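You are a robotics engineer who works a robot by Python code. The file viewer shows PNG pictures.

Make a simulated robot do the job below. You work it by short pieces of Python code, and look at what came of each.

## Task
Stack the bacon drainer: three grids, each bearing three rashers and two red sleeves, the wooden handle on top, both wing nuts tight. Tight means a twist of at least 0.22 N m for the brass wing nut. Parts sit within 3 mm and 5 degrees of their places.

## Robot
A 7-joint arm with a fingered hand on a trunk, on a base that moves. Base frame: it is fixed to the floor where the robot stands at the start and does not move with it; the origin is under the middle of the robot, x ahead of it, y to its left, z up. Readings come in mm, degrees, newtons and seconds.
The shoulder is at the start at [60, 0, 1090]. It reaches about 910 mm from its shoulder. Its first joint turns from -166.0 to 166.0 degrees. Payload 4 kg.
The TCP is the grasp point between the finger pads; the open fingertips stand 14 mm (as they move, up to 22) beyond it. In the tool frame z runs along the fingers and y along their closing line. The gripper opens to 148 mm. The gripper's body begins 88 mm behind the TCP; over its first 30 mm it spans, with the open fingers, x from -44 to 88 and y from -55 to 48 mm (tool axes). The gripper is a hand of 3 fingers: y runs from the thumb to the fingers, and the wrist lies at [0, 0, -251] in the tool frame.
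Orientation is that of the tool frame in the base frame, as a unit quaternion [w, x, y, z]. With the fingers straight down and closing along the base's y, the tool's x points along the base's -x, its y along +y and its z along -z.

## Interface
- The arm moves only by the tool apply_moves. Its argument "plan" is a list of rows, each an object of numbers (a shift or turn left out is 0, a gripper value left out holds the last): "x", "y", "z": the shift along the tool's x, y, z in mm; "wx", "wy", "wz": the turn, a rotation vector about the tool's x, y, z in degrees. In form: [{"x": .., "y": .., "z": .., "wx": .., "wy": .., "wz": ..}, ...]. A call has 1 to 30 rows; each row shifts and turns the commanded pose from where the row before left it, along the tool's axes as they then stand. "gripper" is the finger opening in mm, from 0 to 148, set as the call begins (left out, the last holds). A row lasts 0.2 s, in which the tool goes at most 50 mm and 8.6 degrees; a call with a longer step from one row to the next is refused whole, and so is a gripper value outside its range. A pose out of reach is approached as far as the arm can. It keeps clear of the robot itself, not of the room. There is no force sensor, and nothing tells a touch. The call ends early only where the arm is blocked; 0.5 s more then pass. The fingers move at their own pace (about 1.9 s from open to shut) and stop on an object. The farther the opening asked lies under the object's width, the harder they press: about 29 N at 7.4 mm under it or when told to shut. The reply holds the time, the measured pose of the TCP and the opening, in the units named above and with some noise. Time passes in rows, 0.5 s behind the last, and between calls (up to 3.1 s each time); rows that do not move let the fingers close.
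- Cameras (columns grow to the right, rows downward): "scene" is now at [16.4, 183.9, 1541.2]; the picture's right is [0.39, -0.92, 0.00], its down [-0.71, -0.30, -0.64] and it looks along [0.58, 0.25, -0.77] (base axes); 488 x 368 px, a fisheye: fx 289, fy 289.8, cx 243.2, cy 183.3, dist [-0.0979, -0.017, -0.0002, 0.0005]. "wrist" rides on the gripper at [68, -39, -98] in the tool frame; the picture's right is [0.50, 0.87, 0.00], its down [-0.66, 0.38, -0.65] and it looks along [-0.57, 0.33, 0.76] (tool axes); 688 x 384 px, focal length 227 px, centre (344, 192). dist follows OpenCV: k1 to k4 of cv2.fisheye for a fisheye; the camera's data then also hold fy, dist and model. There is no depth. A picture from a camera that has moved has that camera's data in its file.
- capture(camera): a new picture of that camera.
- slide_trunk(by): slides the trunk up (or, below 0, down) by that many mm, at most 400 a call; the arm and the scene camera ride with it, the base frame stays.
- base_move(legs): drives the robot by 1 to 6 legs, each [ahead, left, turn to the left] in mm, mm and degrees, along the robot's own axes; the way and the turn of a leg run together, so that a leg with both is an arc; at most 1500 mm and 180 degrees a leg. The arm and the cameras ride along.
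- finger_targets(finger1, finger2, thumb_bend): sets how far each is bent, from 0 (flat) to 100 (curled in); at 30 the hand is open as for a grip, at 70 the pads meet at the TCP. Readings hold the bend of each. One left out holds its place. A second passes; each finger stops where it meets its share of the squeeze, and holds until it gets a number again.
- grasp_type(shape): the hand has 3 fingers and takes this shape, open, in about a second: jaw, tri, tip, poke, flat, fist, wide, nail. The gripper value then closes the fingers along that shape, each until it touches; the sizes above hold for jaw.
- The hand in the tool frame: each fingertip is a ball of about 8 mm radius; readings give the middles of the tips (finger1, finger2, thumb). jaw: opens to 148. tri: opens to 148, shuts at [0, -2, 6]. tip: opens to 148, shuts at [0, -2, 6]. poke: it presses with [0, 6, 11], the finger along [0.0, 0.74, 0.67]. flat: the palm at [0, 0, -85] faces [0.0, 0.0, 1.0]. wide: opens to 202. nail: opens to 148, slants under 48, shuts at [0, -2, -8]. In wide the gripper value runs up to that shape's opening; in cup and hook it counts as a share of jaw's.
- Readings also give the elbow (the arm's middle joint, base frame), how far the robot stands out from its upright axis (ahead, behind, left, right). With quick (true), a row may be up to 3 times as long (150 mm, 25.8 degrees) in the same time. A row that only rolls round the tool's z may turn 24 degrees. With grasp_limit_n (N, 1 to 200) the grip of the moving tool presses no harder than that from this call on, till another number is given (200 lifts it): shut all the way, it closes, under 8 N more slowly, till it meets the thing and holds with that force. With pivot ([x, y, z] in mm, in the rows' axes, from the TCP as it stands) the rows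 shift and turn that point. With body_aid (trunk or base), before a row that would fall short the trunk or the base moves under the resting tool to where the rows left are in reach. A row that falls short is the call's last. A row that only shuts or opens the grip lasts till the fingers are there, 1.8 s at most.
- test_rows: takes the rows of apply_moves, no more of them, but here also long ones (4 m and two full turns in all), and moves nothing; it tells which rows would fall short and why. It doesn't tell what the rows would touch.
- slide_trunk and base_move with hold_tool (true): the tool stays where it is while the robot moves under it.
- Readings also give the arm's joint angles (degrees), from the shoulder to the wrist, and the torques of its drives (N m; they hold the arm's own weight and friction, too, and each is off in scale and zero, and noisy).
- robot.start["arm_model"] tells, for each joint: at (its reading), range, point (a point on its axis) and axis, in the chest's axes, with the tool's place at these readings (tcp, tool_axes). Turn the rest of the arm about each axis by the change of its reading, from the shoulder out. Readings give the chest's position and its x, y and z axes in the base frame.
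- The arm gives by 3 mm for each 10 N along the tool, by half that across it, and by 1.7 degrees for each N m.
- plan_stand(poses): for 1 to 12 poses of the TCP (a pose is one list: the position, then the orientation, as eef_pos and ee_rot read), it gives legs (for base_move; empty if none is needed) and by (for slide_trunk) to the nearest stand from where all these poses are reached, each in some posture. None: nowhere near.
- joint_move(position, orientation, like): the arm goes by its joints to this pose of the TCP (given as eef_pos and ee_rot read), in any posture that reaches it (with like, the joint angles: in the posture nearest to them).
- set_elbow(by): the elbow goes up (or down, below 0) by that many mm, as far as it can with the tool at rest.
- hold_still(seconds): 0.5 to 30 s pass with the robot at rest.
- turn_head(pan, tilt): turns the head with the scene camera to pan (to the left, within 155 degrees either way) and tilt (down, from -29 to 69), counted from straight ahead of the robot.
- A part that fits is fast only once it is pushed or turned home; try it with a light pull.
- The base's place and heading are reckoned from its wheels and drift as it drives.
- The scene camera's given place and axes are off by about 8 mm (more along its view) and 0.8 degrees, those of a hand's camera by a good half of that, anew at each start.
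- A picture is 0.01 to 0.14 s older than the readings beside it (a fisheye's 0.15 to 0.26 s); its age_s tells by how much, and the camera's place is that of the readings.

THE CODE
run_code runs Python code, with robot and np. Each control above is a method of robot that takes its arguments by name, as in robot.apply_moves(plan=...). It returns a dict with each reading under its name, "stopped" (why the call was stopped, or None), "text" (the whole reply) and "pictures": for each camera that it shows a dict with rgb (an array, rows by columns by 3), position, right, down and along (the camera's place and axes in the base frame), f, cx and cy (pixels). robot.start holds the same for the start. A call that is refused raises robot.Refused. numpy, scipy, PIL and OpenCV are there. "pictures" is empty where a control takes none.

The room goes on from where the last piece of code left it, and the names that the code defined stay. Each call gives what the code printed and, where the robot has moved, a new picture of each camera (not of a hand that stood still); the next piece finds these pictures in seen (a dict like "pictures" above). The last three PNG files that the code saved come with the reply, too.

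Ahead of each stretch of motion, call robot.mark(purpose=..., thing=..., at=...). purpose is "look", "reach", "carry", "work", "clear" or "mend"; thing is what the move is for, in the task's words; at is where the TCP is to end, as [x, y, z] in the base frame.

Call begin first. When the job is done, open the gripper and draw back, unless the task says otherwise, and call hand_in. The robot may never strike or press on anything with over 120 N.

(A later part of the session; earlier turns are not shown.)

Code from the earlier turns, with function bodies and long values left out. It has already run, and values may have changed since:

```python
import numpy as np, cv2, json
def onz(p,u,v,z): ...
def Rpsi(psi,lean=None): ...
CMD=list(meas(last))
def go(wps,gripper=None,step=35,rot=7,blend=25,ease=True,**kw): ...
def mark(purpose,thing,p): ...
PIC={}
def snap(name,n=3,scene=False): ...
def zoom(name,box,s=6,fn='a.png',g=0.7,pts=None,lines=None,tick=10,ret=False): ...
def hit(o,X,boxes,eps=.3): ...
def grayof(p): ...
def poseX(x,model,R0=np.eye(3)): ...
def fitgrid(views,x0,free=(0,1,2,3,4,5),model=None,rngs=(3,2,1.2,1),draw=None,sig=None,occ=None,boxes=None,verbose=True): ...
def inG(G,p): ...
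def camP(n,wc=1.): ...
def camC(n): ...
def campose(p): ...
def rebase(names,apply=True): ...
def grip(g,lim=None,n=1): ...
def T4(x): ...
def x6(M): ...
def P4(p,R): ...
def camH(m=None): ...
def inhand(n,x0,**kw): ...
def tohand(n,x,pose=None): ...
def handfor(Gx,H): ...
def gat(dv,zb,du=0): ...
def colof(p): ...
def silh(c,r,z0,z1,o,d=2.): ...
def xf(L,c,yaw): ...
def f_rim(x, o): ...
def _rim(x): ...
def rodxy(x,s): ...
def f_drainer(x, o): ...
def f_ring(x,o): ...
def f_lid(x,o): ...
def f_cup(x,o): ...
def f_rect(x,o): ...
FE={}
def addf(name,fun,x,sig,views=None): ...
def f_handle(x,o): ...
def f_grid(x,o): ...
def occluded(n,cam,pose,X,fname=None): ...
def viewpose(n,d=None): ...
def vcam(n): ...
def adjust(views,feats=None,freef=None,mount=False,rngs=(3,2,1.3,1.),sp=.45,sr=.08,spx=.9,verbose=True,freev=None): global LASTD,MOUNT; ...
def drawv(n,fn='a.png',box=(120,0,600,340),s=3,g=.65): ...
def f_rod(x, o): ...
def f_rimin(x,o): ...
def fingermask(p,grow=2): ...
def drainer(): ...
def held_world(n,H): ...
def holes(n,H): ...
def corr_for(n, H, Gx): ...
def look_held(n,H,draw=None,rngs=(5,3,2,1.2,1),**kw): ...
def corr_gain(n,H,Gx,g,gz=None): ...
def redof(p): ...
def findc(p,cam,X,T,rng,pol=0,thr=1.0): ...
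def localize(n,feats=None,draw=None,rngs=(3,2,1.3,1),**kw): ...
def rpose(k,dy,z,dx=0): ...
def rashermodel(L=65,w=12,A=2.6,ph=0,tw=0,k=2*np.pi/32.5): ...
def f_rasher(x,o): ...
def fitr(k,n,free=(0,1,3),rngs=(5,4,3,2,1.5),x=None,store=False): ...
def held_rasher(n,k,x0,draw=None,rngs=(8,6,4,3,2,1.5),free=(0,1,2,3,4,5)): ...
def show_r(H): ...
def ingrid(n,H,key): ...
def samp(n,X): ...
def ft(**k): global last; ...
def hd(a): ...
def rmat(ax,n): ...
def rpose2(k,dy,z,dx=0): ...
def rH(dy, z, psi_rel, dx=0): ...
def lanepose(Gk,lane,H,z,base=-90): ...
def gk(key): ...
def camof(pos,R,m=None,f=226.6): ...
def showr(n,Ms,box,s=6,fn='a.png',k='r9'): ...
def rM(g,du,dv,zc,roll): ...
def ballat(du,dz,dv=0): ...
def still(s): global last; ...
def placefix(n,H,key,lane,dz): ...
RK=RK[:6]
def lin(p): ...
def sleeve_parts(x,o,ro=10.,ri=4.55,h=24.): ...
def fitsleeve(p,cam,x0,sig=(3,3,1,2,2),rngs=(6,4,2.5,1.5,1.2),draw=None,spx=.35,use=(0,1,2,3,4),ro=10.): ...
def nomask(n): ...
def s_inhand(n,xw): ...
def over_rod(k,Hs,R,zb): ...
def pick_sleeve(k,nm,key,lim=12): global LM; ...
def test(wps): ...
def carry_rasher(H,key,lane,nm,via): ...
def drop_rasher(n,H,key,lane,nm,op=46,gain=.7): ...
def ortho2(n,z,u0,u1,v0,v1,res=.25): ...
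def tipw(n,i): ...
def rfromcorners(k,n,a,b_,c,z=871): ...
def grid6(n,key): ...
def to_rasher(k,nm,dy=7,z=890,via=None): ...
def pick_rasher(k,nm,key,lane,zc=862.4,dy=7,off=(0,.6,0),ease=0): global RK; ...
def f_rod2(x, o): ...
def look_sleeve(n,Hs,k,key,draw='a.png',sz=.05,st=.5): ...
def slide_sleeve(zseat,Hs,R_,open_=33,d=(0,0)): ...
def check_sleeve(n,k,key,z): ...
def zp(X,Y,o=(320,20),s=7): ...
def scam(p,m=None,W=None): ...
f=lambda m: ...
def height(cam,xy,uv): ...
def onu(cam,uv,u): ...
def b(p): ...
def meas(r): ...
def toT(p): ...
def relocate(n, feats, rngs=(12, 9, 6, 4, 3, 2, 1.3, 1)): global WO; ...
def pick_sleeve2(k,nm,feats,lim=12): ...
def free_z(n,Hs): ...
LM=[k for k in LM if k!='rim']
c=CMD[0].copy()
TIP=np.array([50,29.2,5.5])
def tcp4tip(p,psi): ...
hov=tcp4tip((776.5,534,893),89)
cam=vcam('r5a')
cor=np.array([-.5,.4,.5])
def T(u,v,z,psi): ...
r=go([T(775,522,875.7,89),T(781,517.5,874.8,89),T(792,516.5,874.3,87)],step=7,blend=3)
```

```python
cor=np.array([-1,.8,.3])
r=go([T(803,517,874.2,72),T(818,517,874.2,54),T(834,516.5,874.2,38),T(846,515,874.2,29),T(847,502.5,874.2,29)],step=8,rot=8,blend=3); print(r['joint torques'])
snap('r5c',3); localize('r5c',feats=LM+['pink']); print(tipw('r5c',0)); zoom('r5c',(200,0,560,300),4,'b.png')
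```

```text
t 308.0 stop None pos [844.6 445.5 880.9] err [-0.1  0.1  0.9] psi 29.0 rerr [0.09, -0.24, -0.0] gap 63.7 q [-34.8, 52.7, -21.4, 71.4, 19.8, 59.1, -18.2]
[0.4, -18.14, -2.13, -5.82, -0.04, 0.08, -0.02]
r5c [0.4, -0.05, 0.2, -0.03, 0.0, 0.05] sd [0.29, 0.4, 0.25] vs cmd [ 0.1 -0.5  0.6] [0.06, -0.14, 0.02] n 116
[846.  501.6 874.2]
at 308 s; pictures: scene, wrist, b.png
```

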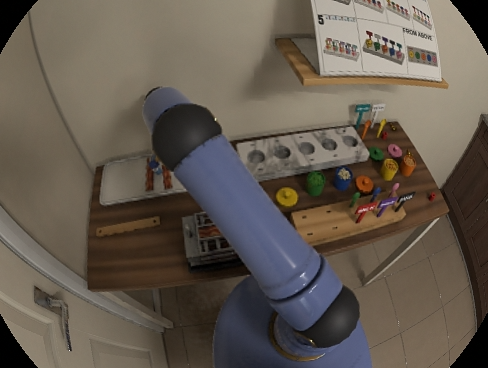

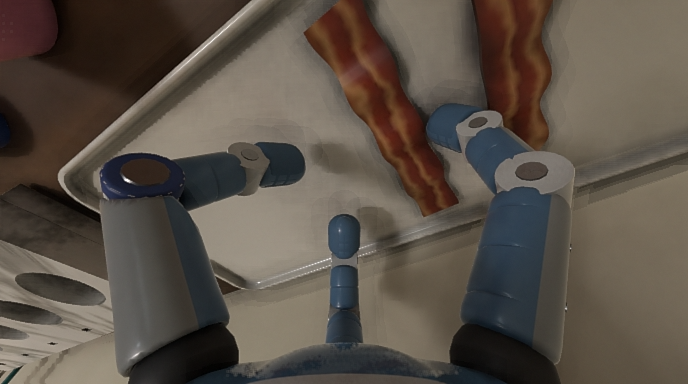

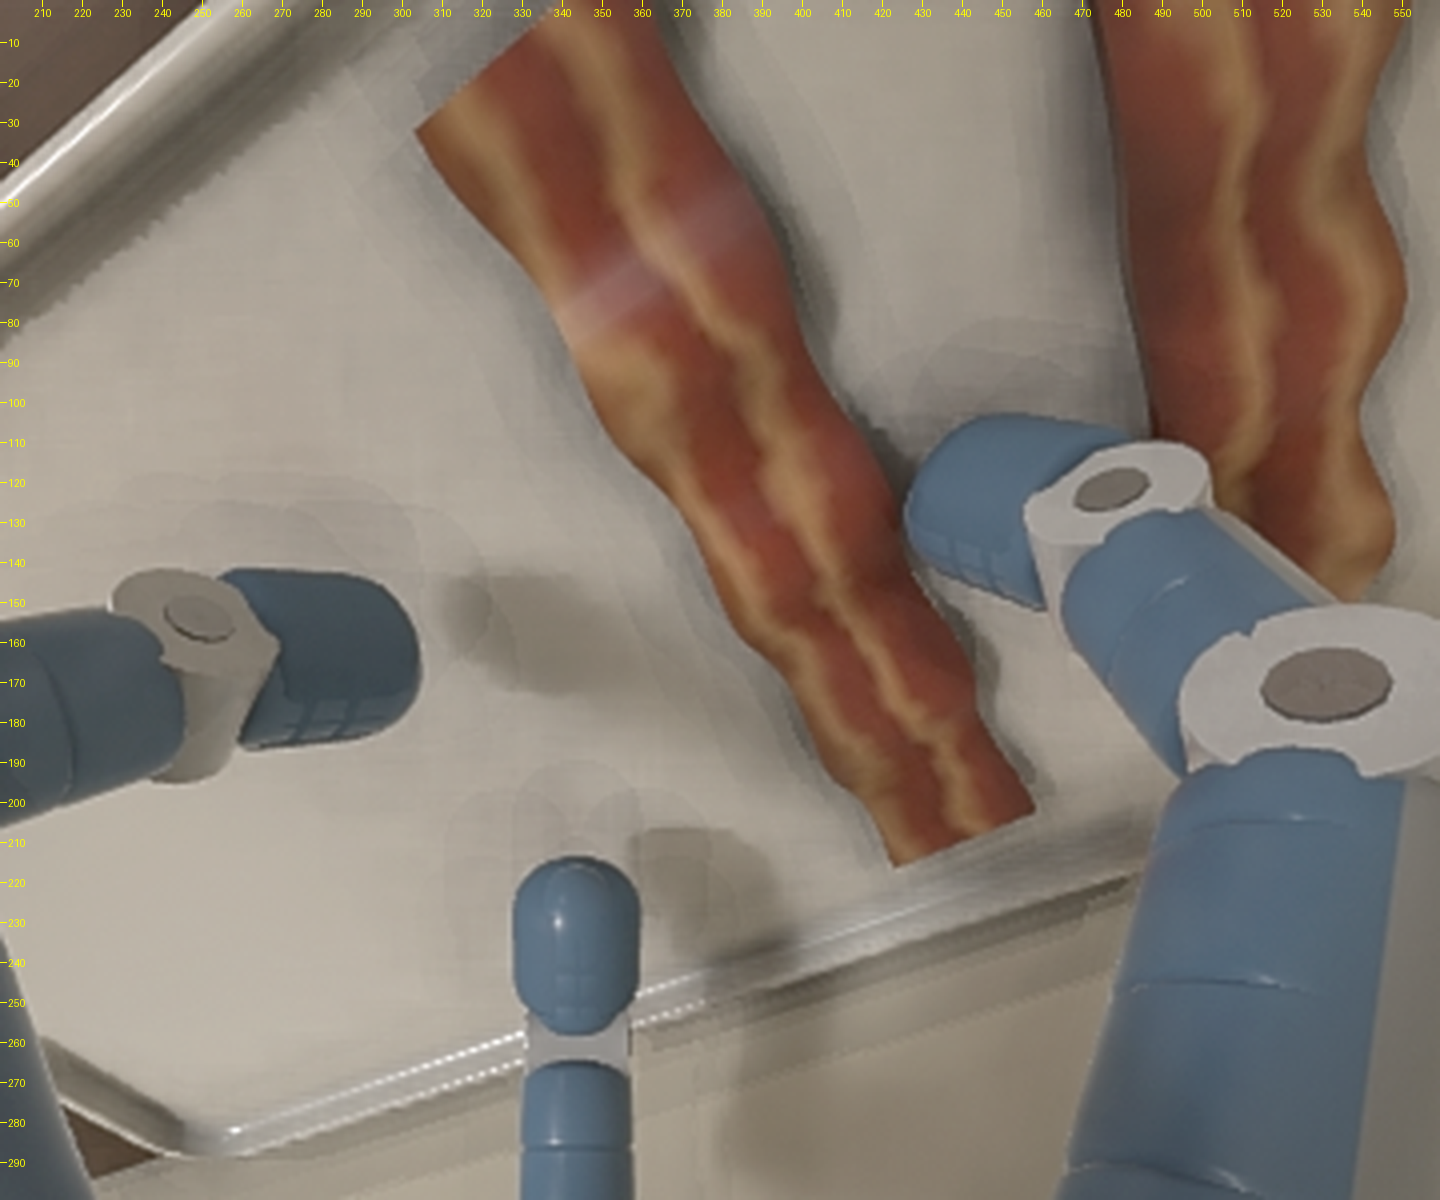

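```python
cam=vcam('r5c')
nR,fR,fL=[onz(cam,*q,871) for q in ((303,32),(423,216),(458,201.5))]
print(nR,fR,fL); yaw=np.degrees(np.arctan2(fR[1]-nR[1],fR[0]-nR[0]))
x=FE['r5']['x'].copy(); x[:2]=((fR+fL)/2-65.5*hd(yaw))[:2]; x[3]=yaw; print(x[:4])
print(fitr('r5','r5c',x=x,rngs=(4,3,2,1.5),store=True)[:4])
for q in [(473,2),(481,60),(487,108),(551,70),(548,130)]: print(q,onz(cam,*q,871))
print(fitr('r4','r5c',free=(1,3),rngs=(8,6,4,3,2,1.5))[:4])
```

```text
[778.8 466.6 871. ] [909.  473.3 871. ] [907.5 498.  871. ]
[842.8 482.3 868.5   2.9]
[844.3 482.3 868.5   3.1]
(473, 2) [804.5 526.9 871. ]
(481, 60) [826.4 526.1 871. ]
(487, 108) [850. 525. 871.]
(551, 70) [846.7 552.1 871. ]
(548, 130) [879.2 550.7 871. ]
[848.5 538.8 868.6  -2.6]
at 308 s; pictures: none, as the robot has not moved
```

```python
c=CMD[0].copy(); p,ps_=rpose('r5',7,890); print(p,ps_)
mark('reach','rasher',rpose('r5',7,863)[0])
r=go([(c+[0,2,18],None)],step=14,blend=0)
r=go([((842,470,900),60),(p+[0,-3,5],ps_-4),(p,ps_)],step=20,rot=8,blend=6,gripper=46); print(r['fingertips'])
snap('r5d',4); localize('r5d',feats=LM+['pink']+RK); print(FE['r5']['x'][:4],fitr('r5','r5d',store=True)[:4]); print(fitr('r4','r5d',store=True)[:4]); drawv('r5d','a.png')
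```

```text
[843.9 489.3 890. ] 93.08453430981587
t 308.8 stop None pos [844.4 447.1 899.3] err [-0.3 -0.3  1.3] psi 29.0 rerr [0.18, -0.32, -0.0] gap 63.7 q [-35.1, 51.4, -21.6, 70.6, 19.2, 61.2, -17.5]
t 311.3 stop None pos [845.3 488.  891.7] err [ 1.4 -1.3  1.7] psi 92.7 rerr [-0.13, -0.09, -0.37] gap 46.9 q [-30.0, 54.0, -6.5, 63.6, 5.8, 62.7, -69.6]
[[24.8, 14.8, -8.3], [-26.2, 15.1, -7.8], [-0.2, -31.4, -8.0]]
r5d [0.94, -0.28, 0.09, 0.0, -0.02, 0.02] sd [0.13, 0.14, 0.24] vs cmd [ 2.1 -1.   1.6] [-0.12, -0.03, -0.21] n 82
[844.3 482.3 868.5   3.1] [844.2 482.4 868.5   2.9]
[850.9 538.5 868.6  -2.8]
at 311 s; pictures: scene, wrist, a.png
```

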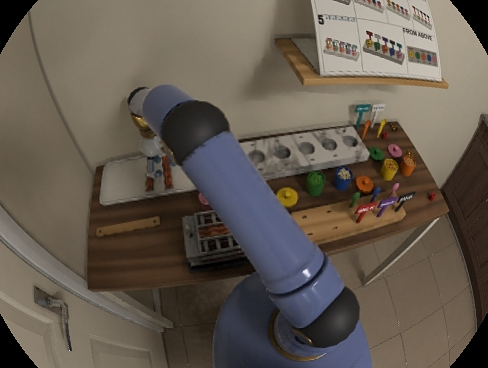

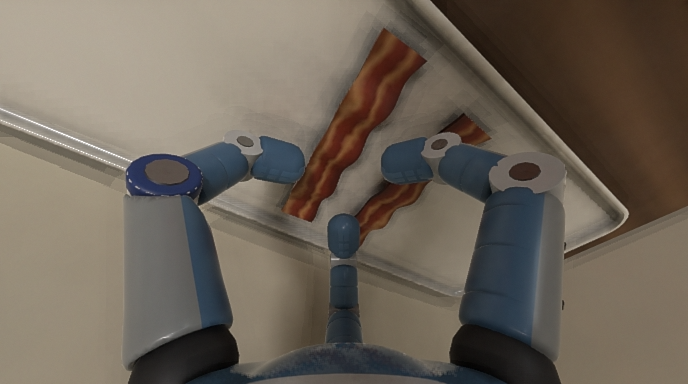

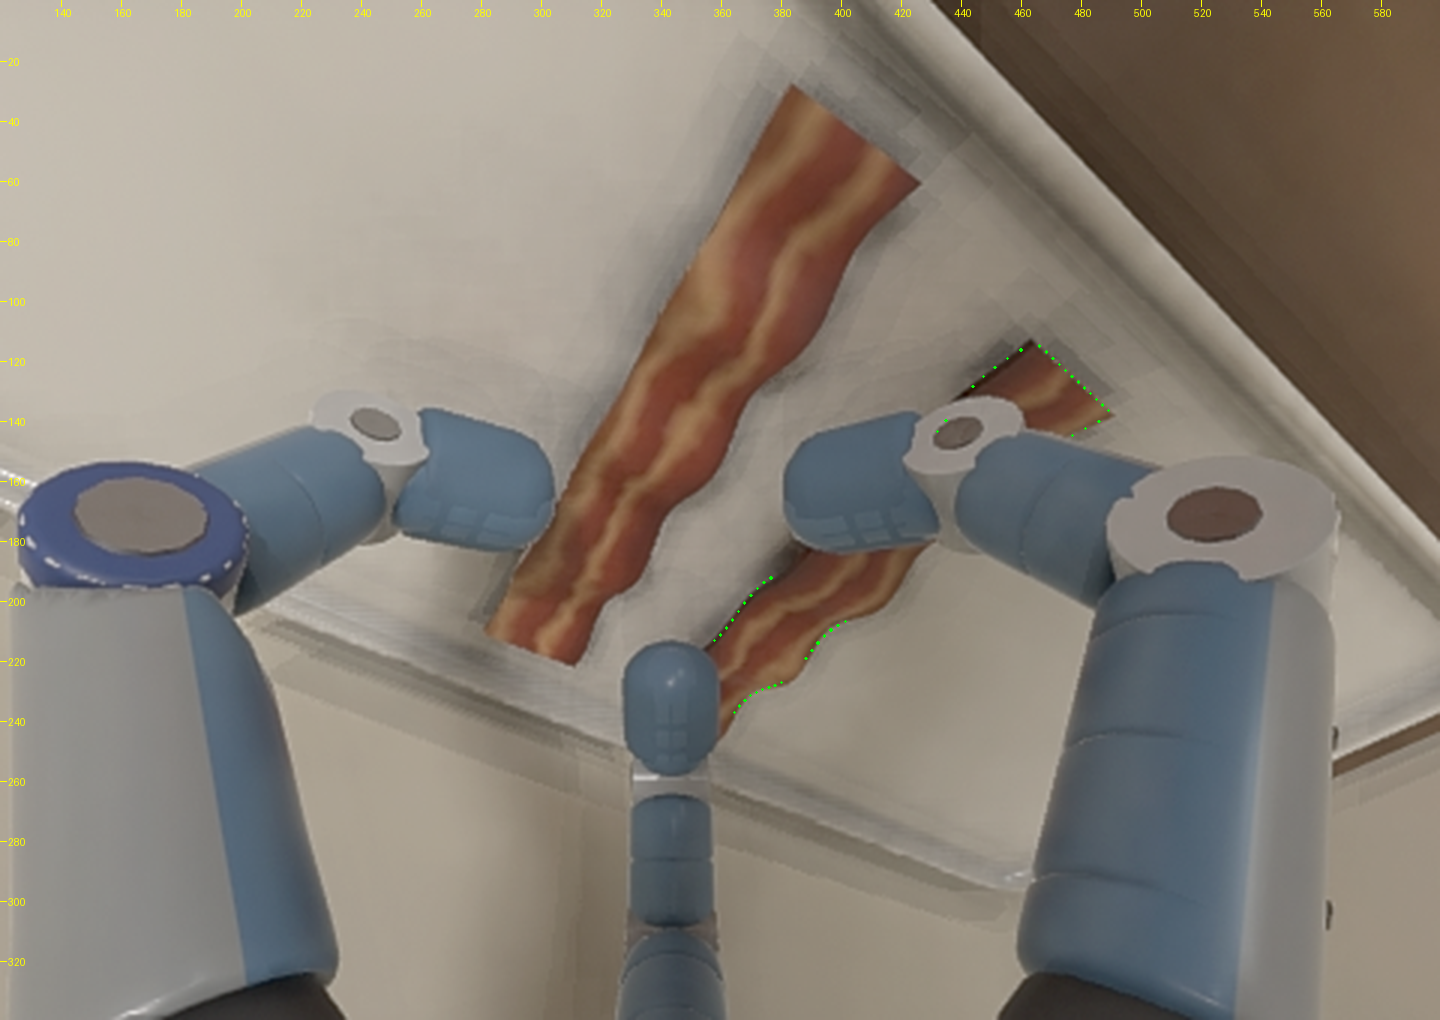

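```python
H=pick_rasher('r5','r5','G3',-34,zc=862.7,off=(-1.5,.8,0))
```

```text
t 312.5 stop None pos [844.2 491.  865. ] err [1.9 0.7 2.3] psi 92.7 rerr [0.0, 0.0, -0.22] gap 47.2 q [-31.0, 56.0, -8.0, 64.9, 7.6, 59.5, -70.4]
[[27.0, 16.1, -7.6], [-27.7, 15.0, -8.4], [-0.2, -31.4, -8.0]] [0.09, -18.57, -0.53, -5.55, -0.02, 0.04, 0.04]
t 314.0 stop None pos [844.1 490.9 864.8] err [1.8 0.6 2.1] psi 92.7 rerr [0.0, 0.0, -0.22] gap 30.6 q [-31.0, 56.0, -8.0, 65.0, 7.6, 59.5, -70.4]
[[15.1, 10.9, -7.9], [-18.4, 12.4, -8.4], [0.2, -27.1, -8.0]] [0.33, -18.37, -0.66, -5.92, 0.06, 0.0, -0.02]
rasher in hand [-7.47, -1.53, 3.98, 0.51, -1.7, -88.61] n 74 med 0.27
yaw -88.6 pitch 0.8 roll 1.4
t 315.4 stop None pos [843.6 491.3 882.7] err [1.3 1.1 2. ] psi 92.7 rerr [0.0, 0.0, -0.22] gap 29.6 q [-31.0, 54.5, -8.0, 64.5, 7.3, 61.5, -70.1]
[[15.9, 11.1, -8.2], [-18.4, 12.4, -8.4], [0.2, -27.1, -8.0]] [0.46, -18.21, -0.81, -6.34, -0.01, 0.1, 0.04]
rasher in hand [-6.9, -1.39, 3.82, 1.27, -1.68, -88.4] n 69 med 0.20
yaw -88.4 pitch 0.3 roll 1.9
at 315 s; pictures: scene, wrist, a.png
```

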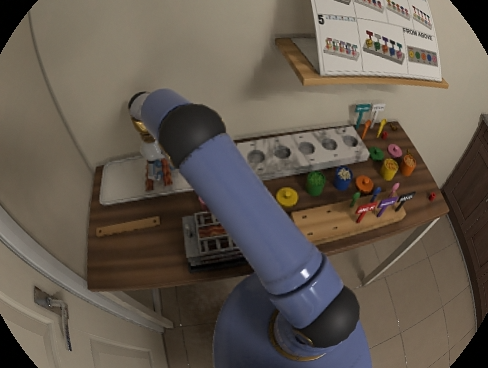

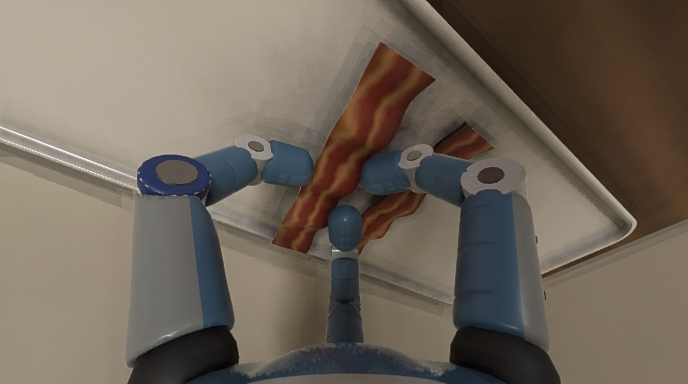

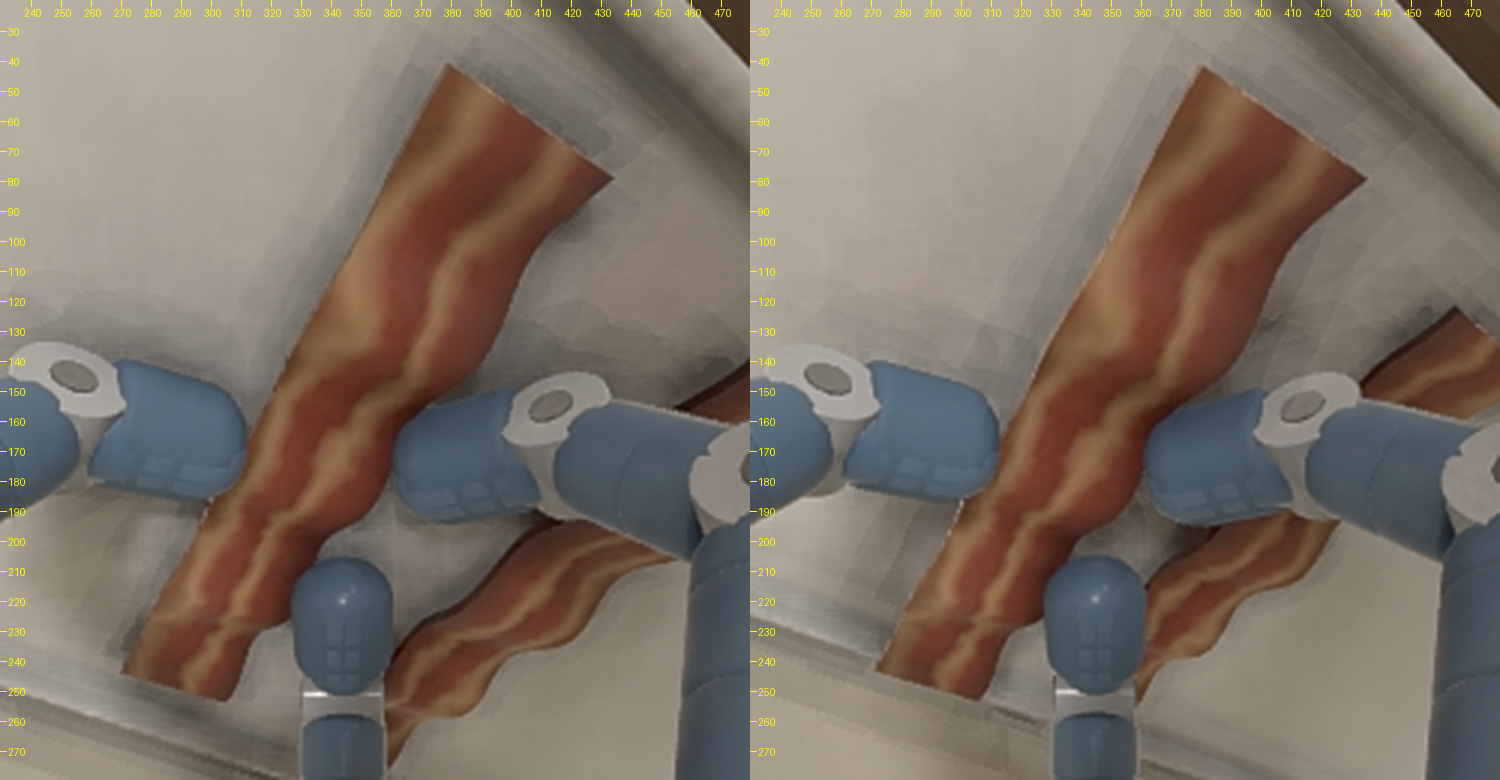

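```python
g=gk('G3'); p,ps_=lanepose(g,-34,H,g[2]+21.5); print(p,ps_)
test([((765,410,978),50),((672,343,978),5),(p,ps_),(p-[0,0,11],ps_)])
H=carry_rasher(H,'G3',-34,'r5k',[(825,478,925,86),(765,410,50)])
```

```text
[551.2 339.9 957.7] -2.8721614258029007
every row is in reach
fingertips at the last pose, as now bent (base frame): [[378.0, 550.0, 956.0], [391.0, 518.0, 957.0], [347.0, 522.0, 956.0]]
[551.2 339.9 957.7] -2.8721614258029007
t 319.2 stop None pos [551.3 339.9 958.5] err [ 0.1 -0.   0.8] psi -2.8 rerr [-0.26, -0.02, 0.09] gap 29.2 q [-55.4, -2.1, -29.1, 140.2, -1.8, 41.7, 30.2]
[[14.2, 8.9, -8.1], [-18.4, 10.9, -8.4], [0.2, -27.1, -8.0]]
rasher in hand [-7.77, -1.73, 3.82, 0.21, 2.16, -88.86] n 57 med 0.19
yaw -88.9 pitch -1.5 roll -1.2
r5k [0.59, 0.18, -0.17, 0.0, -0.02, 0.06] sd [0.14, 0.07, 0.24] vs cmd [ 0.7 -0.4  0.6] [-0.21, -0.04, 0.12] n 267
r5k [0.59, 0.16, -0.32, -0.02, -0.03, 0.07] sd [0.12, 0.07, 0.18] vs cmd [ 0.7 -0.4  0.5] [-0.23, -0.05, 0.13] n 592
G3 [578.24, 338.1, 936.33, -1.33] med 0.13
in grid [-34.1, -0.7, 25.7] yaw -0.3
at 319 s; pictures: scene, wrist, a.png
```

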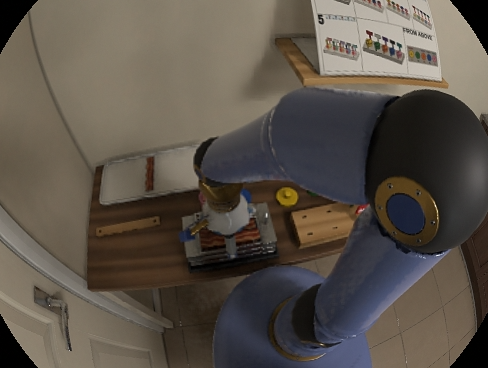

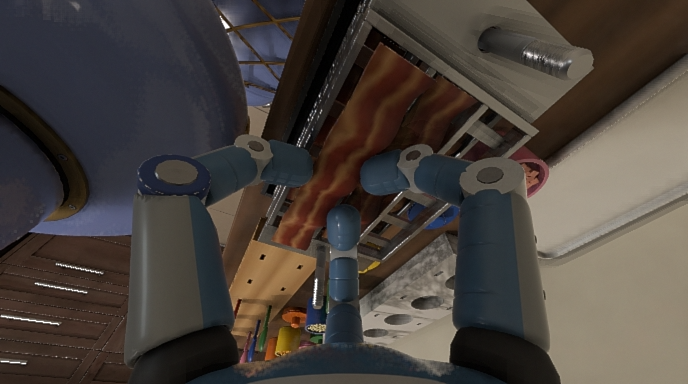

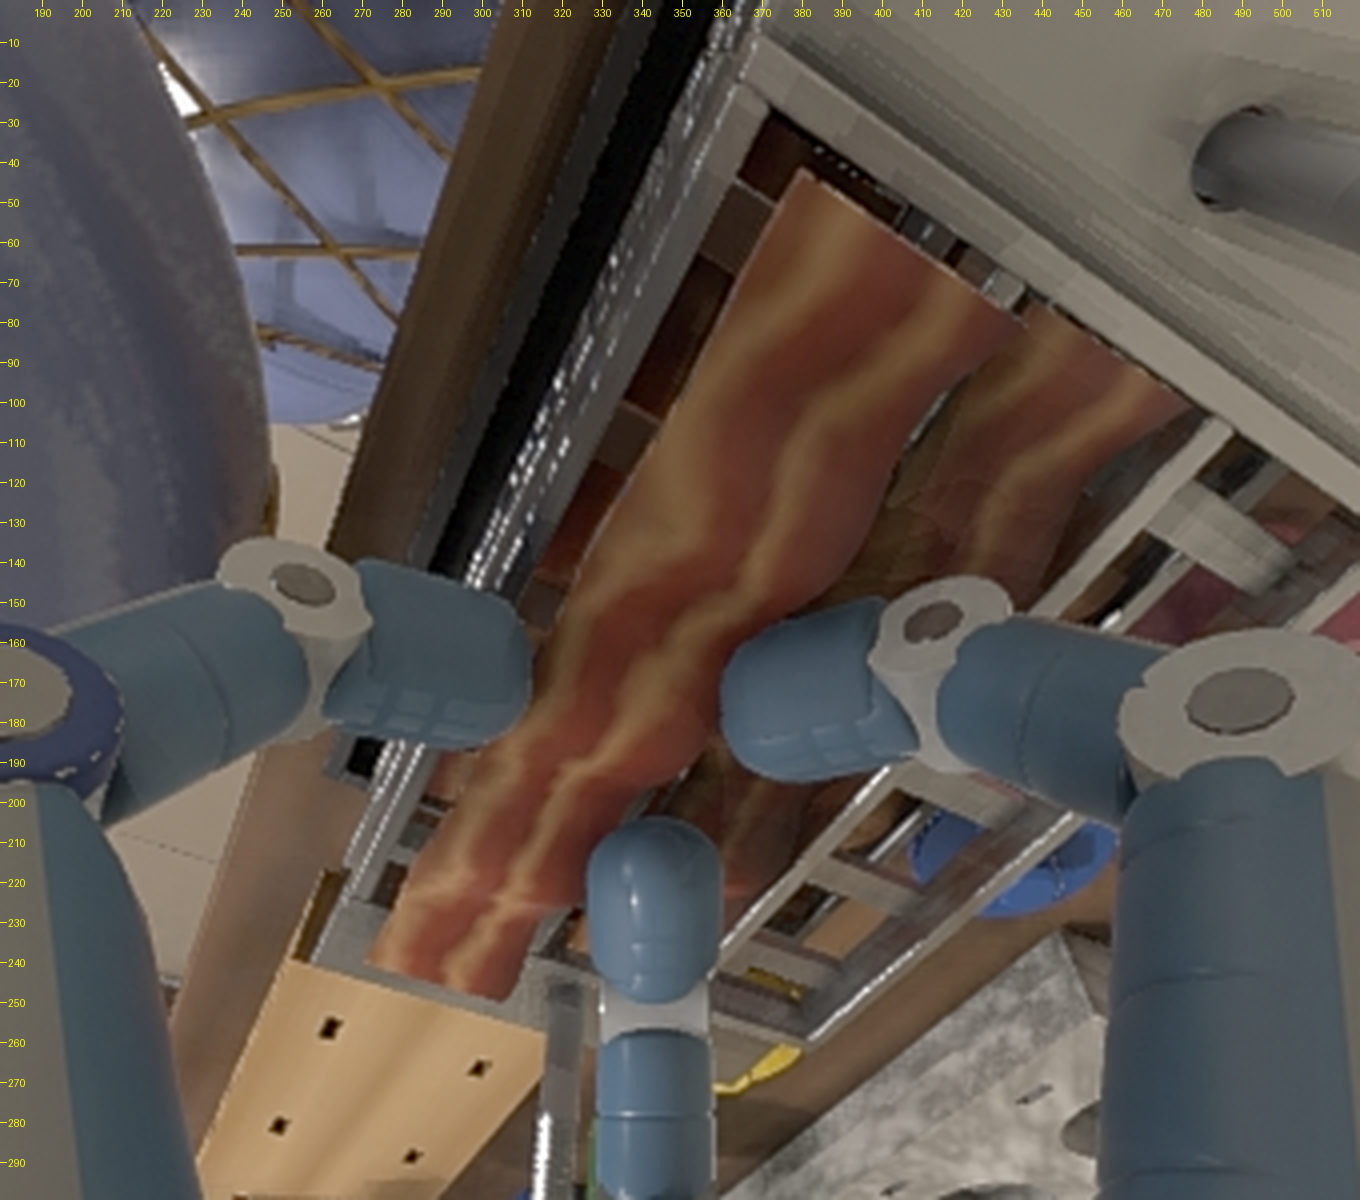

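```python
drop_rasher('r5k',H,'G3',-34,'r5l',gain=.2)
```

```text
[551.3 340.1 948.2] [551.2 339.9 957.7]
t 320.3 stop None pos [551.8 340.  949.3] err [ 0.6 -0.1  1.1] psi -2.8 rerr [-0.06, 0.1, -0.2] gap 29.2 q [-55.1, -0.4, -29.2, 140.9, -0.5, 39.6, 28.9]
[0.28, -4.37, 0.15, -4.73, 0.15, -0.05, -0.02]
t 321.6 stop None pos [551.8 340.2 949. ] err [0.6 0.2 0.8] psi -2.8 rerr [-0.06, 0.1, -0.2] gap 47.1 q [-55.1, -0.4, -29.1, 140.9, -0.5, 39.6, 28.9]
tips [[26.2, 15.6, -7.6], [-27.0, 16.2, -8.3], [0.3, -32.6, -8.0]] [61.0, 61.0, 50.0]
r5l [0.37, 0.34, -0.39, -0.06, 0.01, 0.02] sd [0.07, 0.04, 0.12] vs cmd [0.5 0.  0.4] [-0.16, 0.08, -0.16] n 683
in grid [-35.4  -0.6  10.6] 0.978992447304833
at 322 s; pictures: scene, wrist, a.png
```

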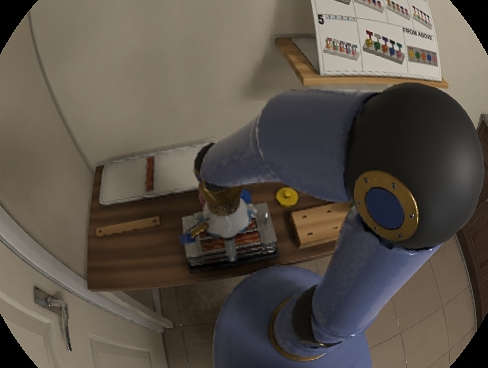

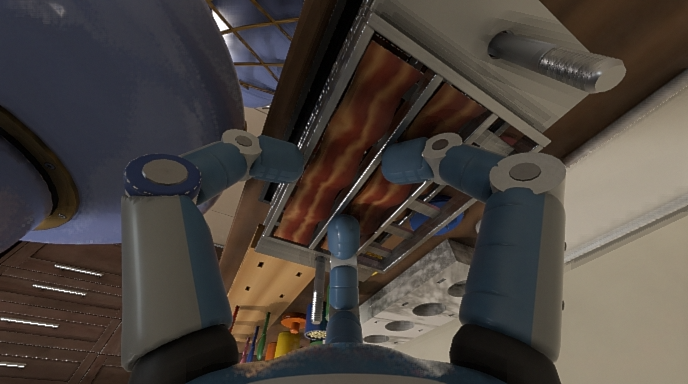

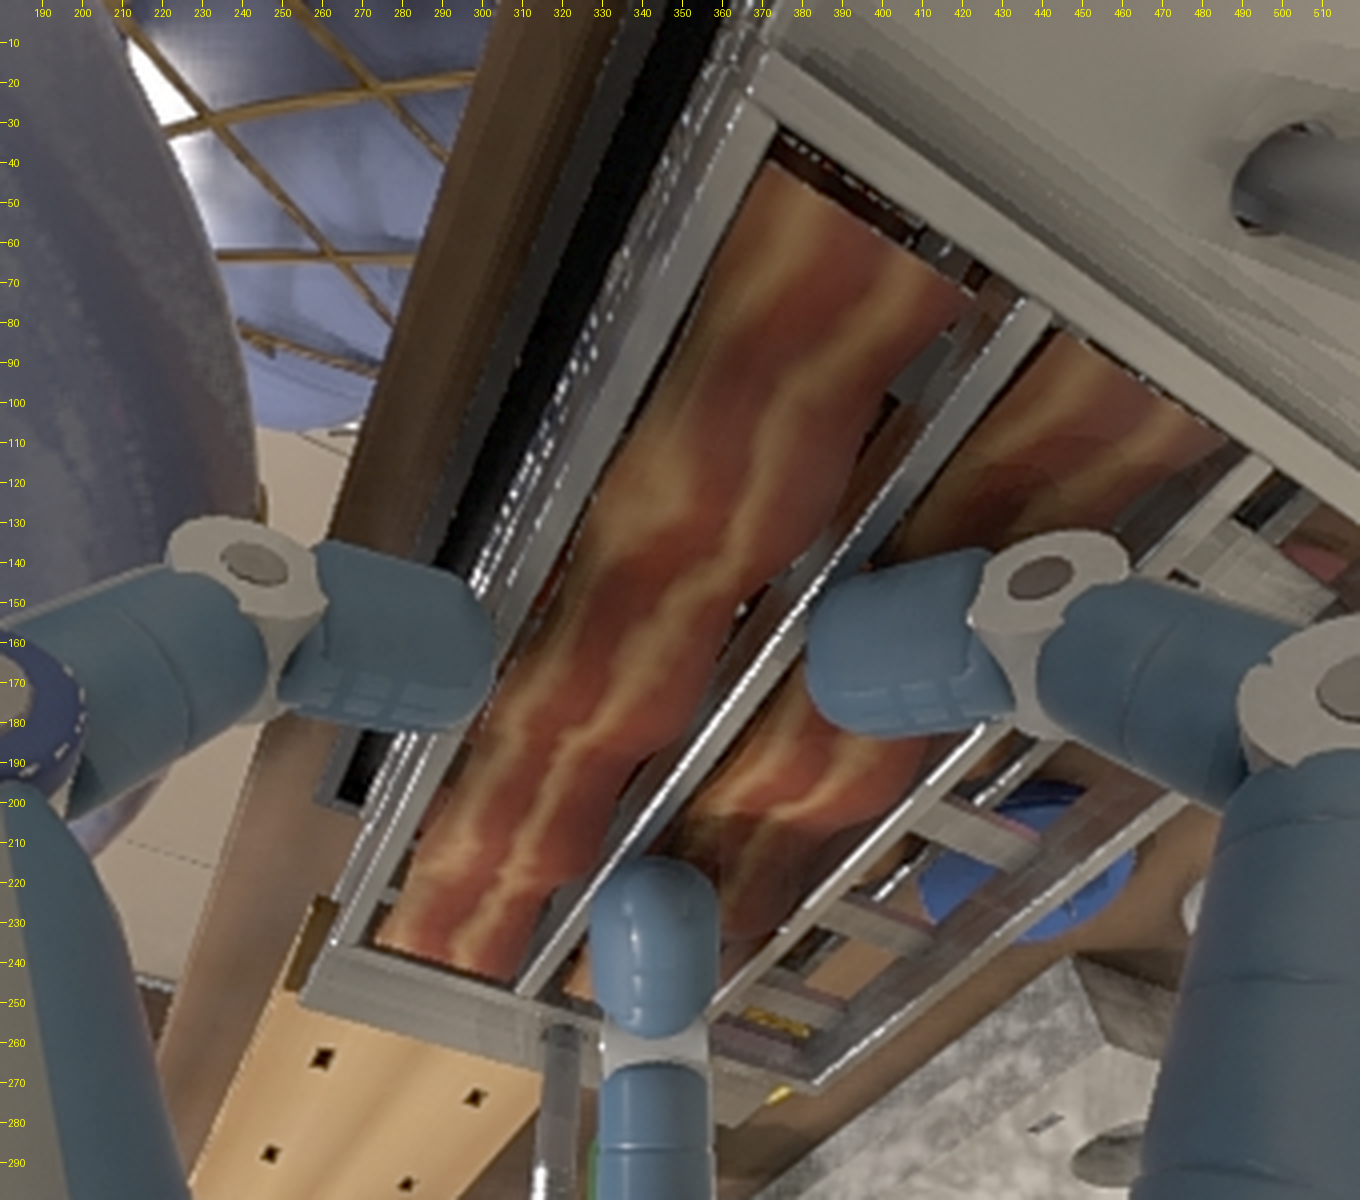

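```python
c=CMD[0]
to_rasher('r4','r4a',via=[((690,372,c[2]+28),14),((790,480,935),62)])
```

```text
t 325.3 stop None pos [851.2 545.5 891.9] err [0.  0.  1.9] psi 87.0 rerr [-0.16, -0.2, -0.18] gap 47.2 q [-33.9, 61.4, -7.2, 48.7, 6.5, 70.1, -59.1]
[[27.8, 16.3, -7.6], [-27.0, 16.2, -8.3], [0.2, -31.0, -7.9]]
r4a [0.78, 0.08, -0.17, 0.0, -0.0, -0.0] sd [0.15, 0.14, 0.31] vs cmd [ 1.  -0.7  0.8] [-0.1, -0.12, -0.14] n 56
[850.9 538.5 868.6  -2.8] [850.7 538.8 868.6  -2.1]
at 325 s; pictures: scene, wrist, a.png
```

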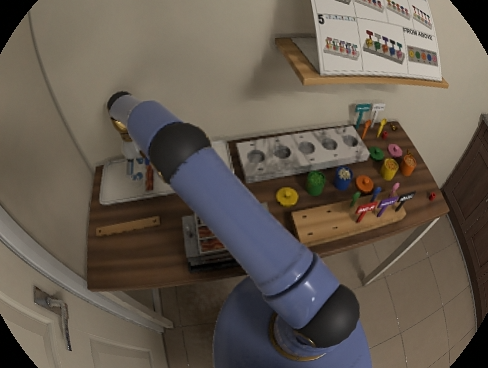

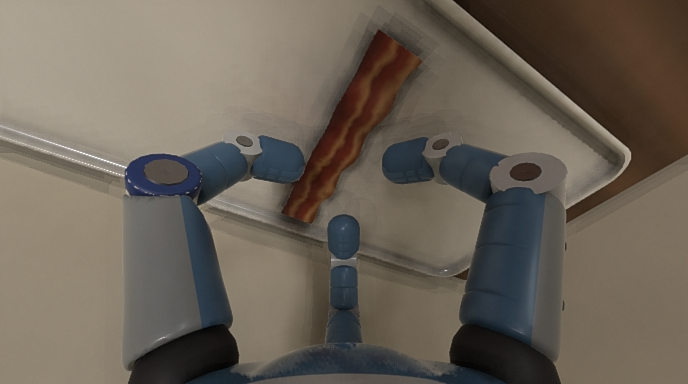

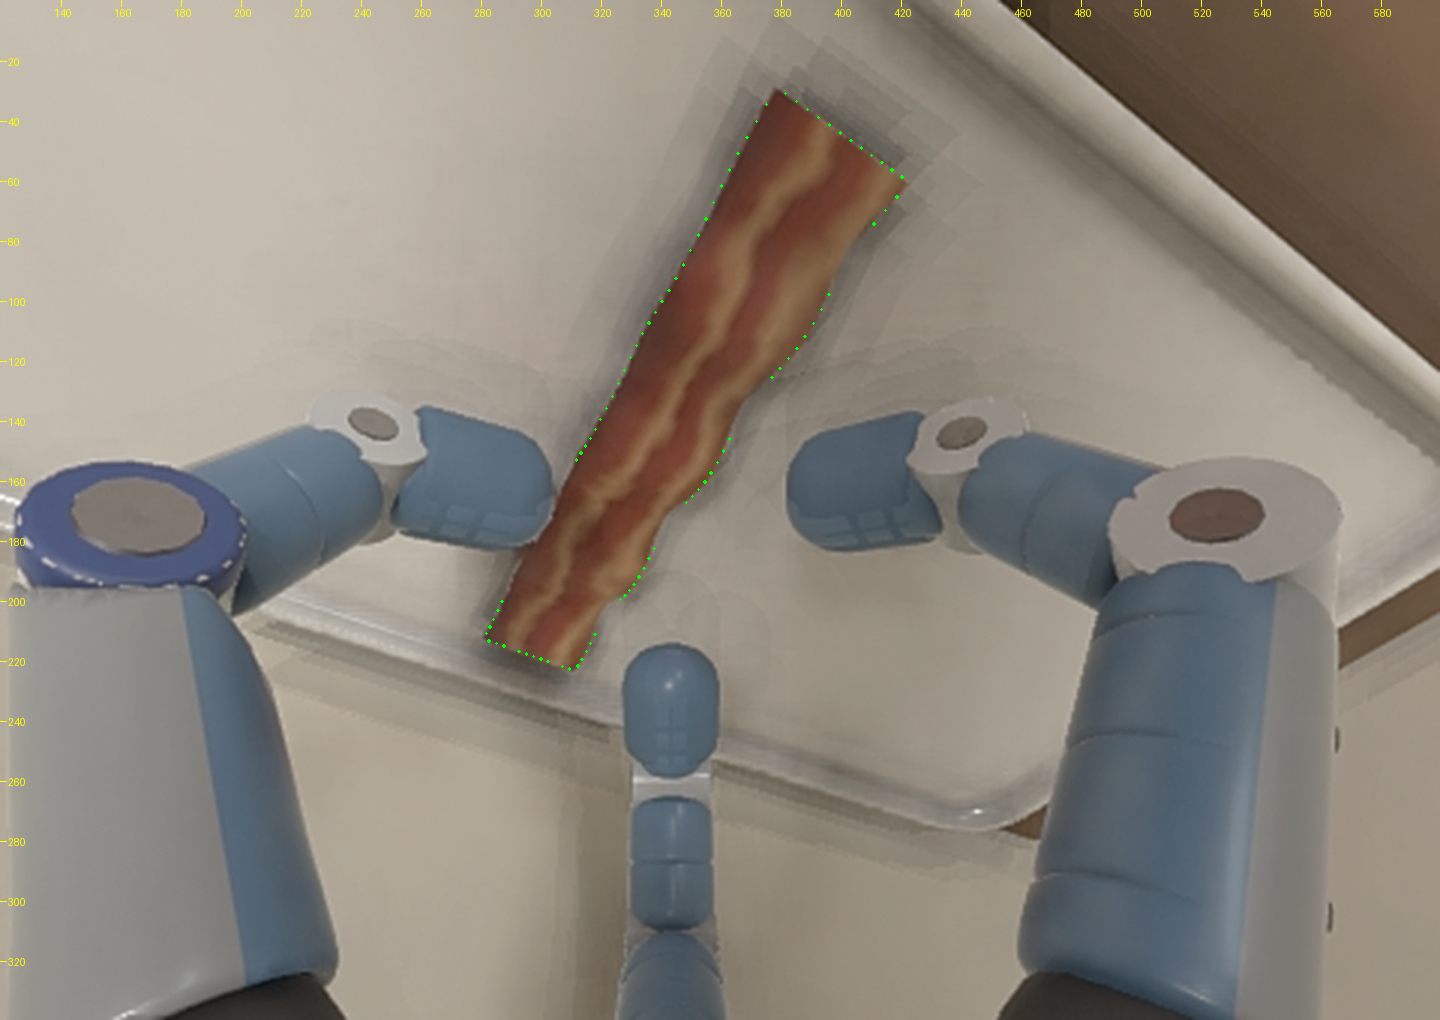

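```python
H=pick_rasher('r4','r4','G3',34,zc=862.9,off=(-1,.6,0))
```

```text
t 326.3 stop None pos [849.6 547.1 864.5] err [-0.3  0.7  1.6] psi 87.8 rerr [-0.14, -0.09, -0.15] gap 47.4 q [-33.9, 63.3, -6.7, 49.8, 6.3, 67.1, -59.7]
[[26.3, 16.4, -8.0], [-27.0, 16.2, -8.3], [0.2, -31.0, -7.9]] [0.4, -19.93, -0.52, -5.92, 0.0, -0.04, 0.01]
t 327.8 stop None pos [849.7 547.  864.3] err [-0.2  0.7  1.4] psi 87.8 rerr [-0.14, -0.09, -0.15] gap 31.9 q [-33.9, 63.3, -6.7, 49.9, 6.3, 67.0, -59.7]
[[19.2, 11.6, -7.7], [-18.7, 12.3, -7.2], [0.1, -26.0, -8.2]] [0.34, -19.85, -0.64, -6.46, 0.02, 0.03, 0.02]
rasher in hand [-6.05, -1.02, 4.24, -0.07, -2.01, -91.9] n 81 med 0.25
yaw -91.9 pitch 1.3 roll 1.3
t 329.3 stop None pos [850.5 546.5 881.8] err [0.5 0.1 0.9] psi 87.8 rerr [-0.14, -0.09, -0.15] gap 31.2 q [-33.8, 62.0, -6.7, 49.2, 6.1, 68.9, -59.6]
[[19.2, 11.6, -7.7], [-18.5, 11.1, -7.5], [0.1, -26.0, -8.2]] [0.36, -19.58, -0.51, -6.53, 0.0, -0.01, 0.02]
rasher in hand [-6.3, -0.87, 4.4, 0.23, -1.87, -91.13] n 81 med 0.19
yaw -91.2 pitch 1.0 roll 1.3
at 329 s; pictures: scene, wrist, a.png
```

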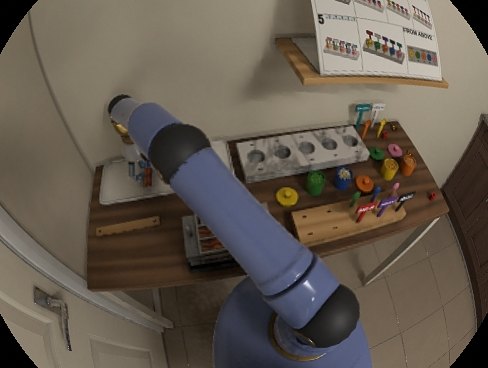

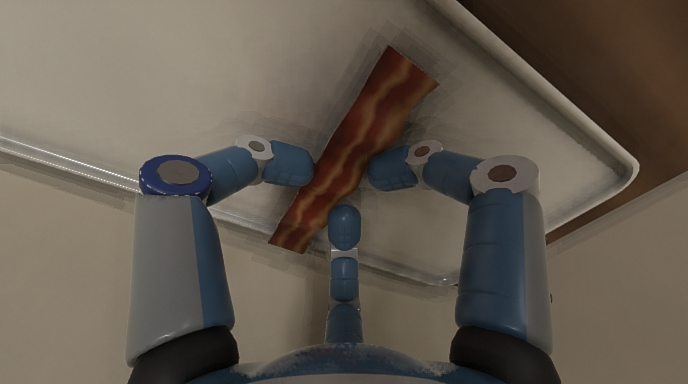

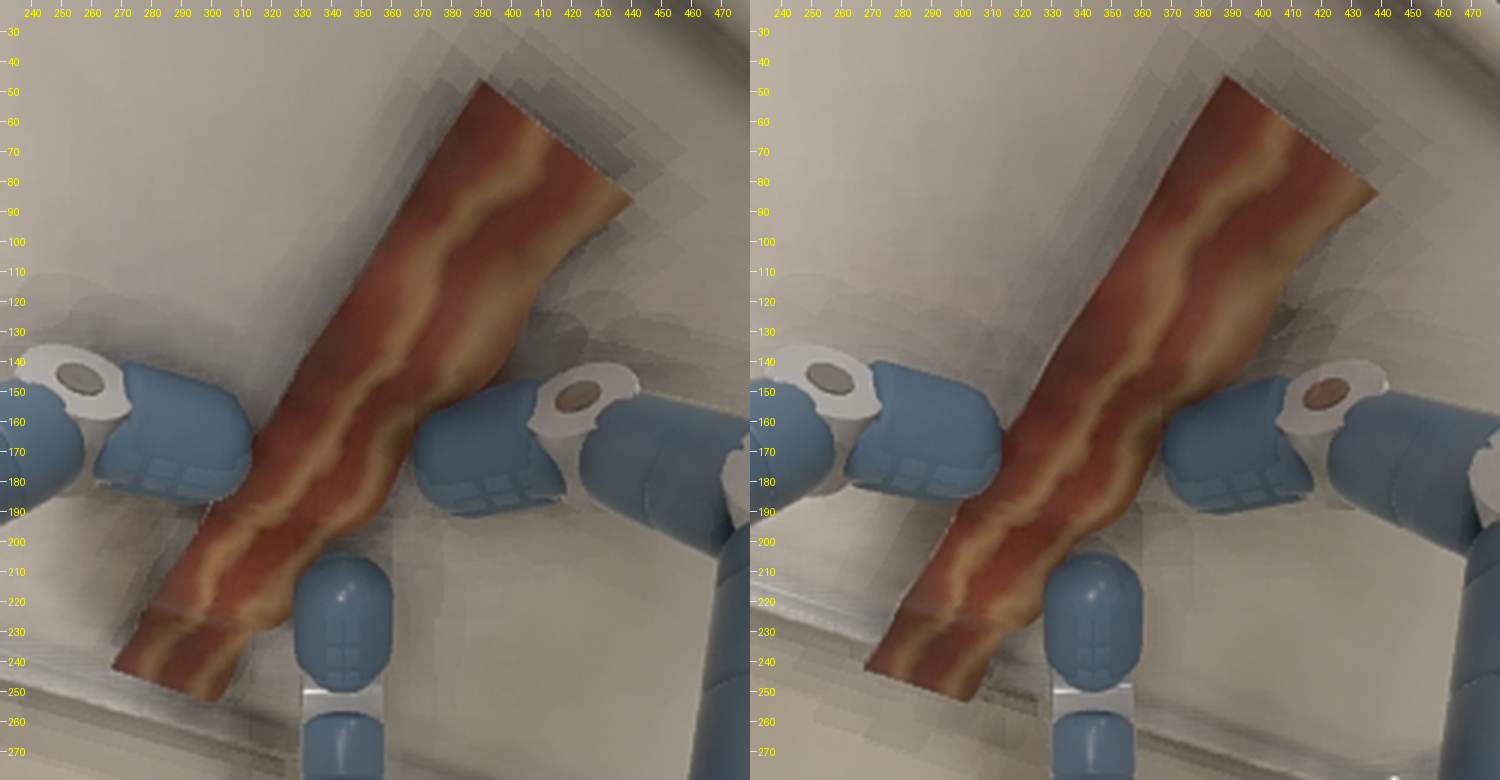

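```python
H=carry_rasher(H,'G3',34,'r4k',[(832,522,925,82),(770,425,48)])
```

```text
[618.5 338.2 957.8] -0.17934168768903191
t 332.4 stop None pos [617.8 339.2 958.1] err [-0.7  1.1  0.3] psi -0.3 rerr [-0.19, -0.13, -0.12] gap 31.1 q [-49.5, 8.5, -30.5, 129.1, 6.0, 43.7, 15.0]
[[19.2, 11.6, -7.7], [-18.5, 11.1, -7.5], [0.1, -26.0, -8.2]]
rasher in hand [-6.65, -0.56, 4.4, -1.05, -1.45, -91.27] n 55 med 0.29
yaw -91.3 pitch 1.6 roll 0.3
r4k [0.47, 0.65, 0.01, 0.03, -0.01, 0.06] sd [0.29, 0.24, 0.31] vs cmd [0.1 1.  0.1] [-0.12, -0.12, -0.07] n 144
r4k [0.65, 0.59, -0.21, -0.0, -0.02, 0.04] sd [0.2, 0.19, 0.18] vs cmd [ 0.3  0.9 -0.1] [-0.15, -0.12, -0.09] n 316
G3 [578.14, 337.84, 936.31, -1.27] med 0.15
in grid [34.0, 1.5, 25.8] yaw -0.3
at 332 s; pictures: scene, wrist, a.png
```

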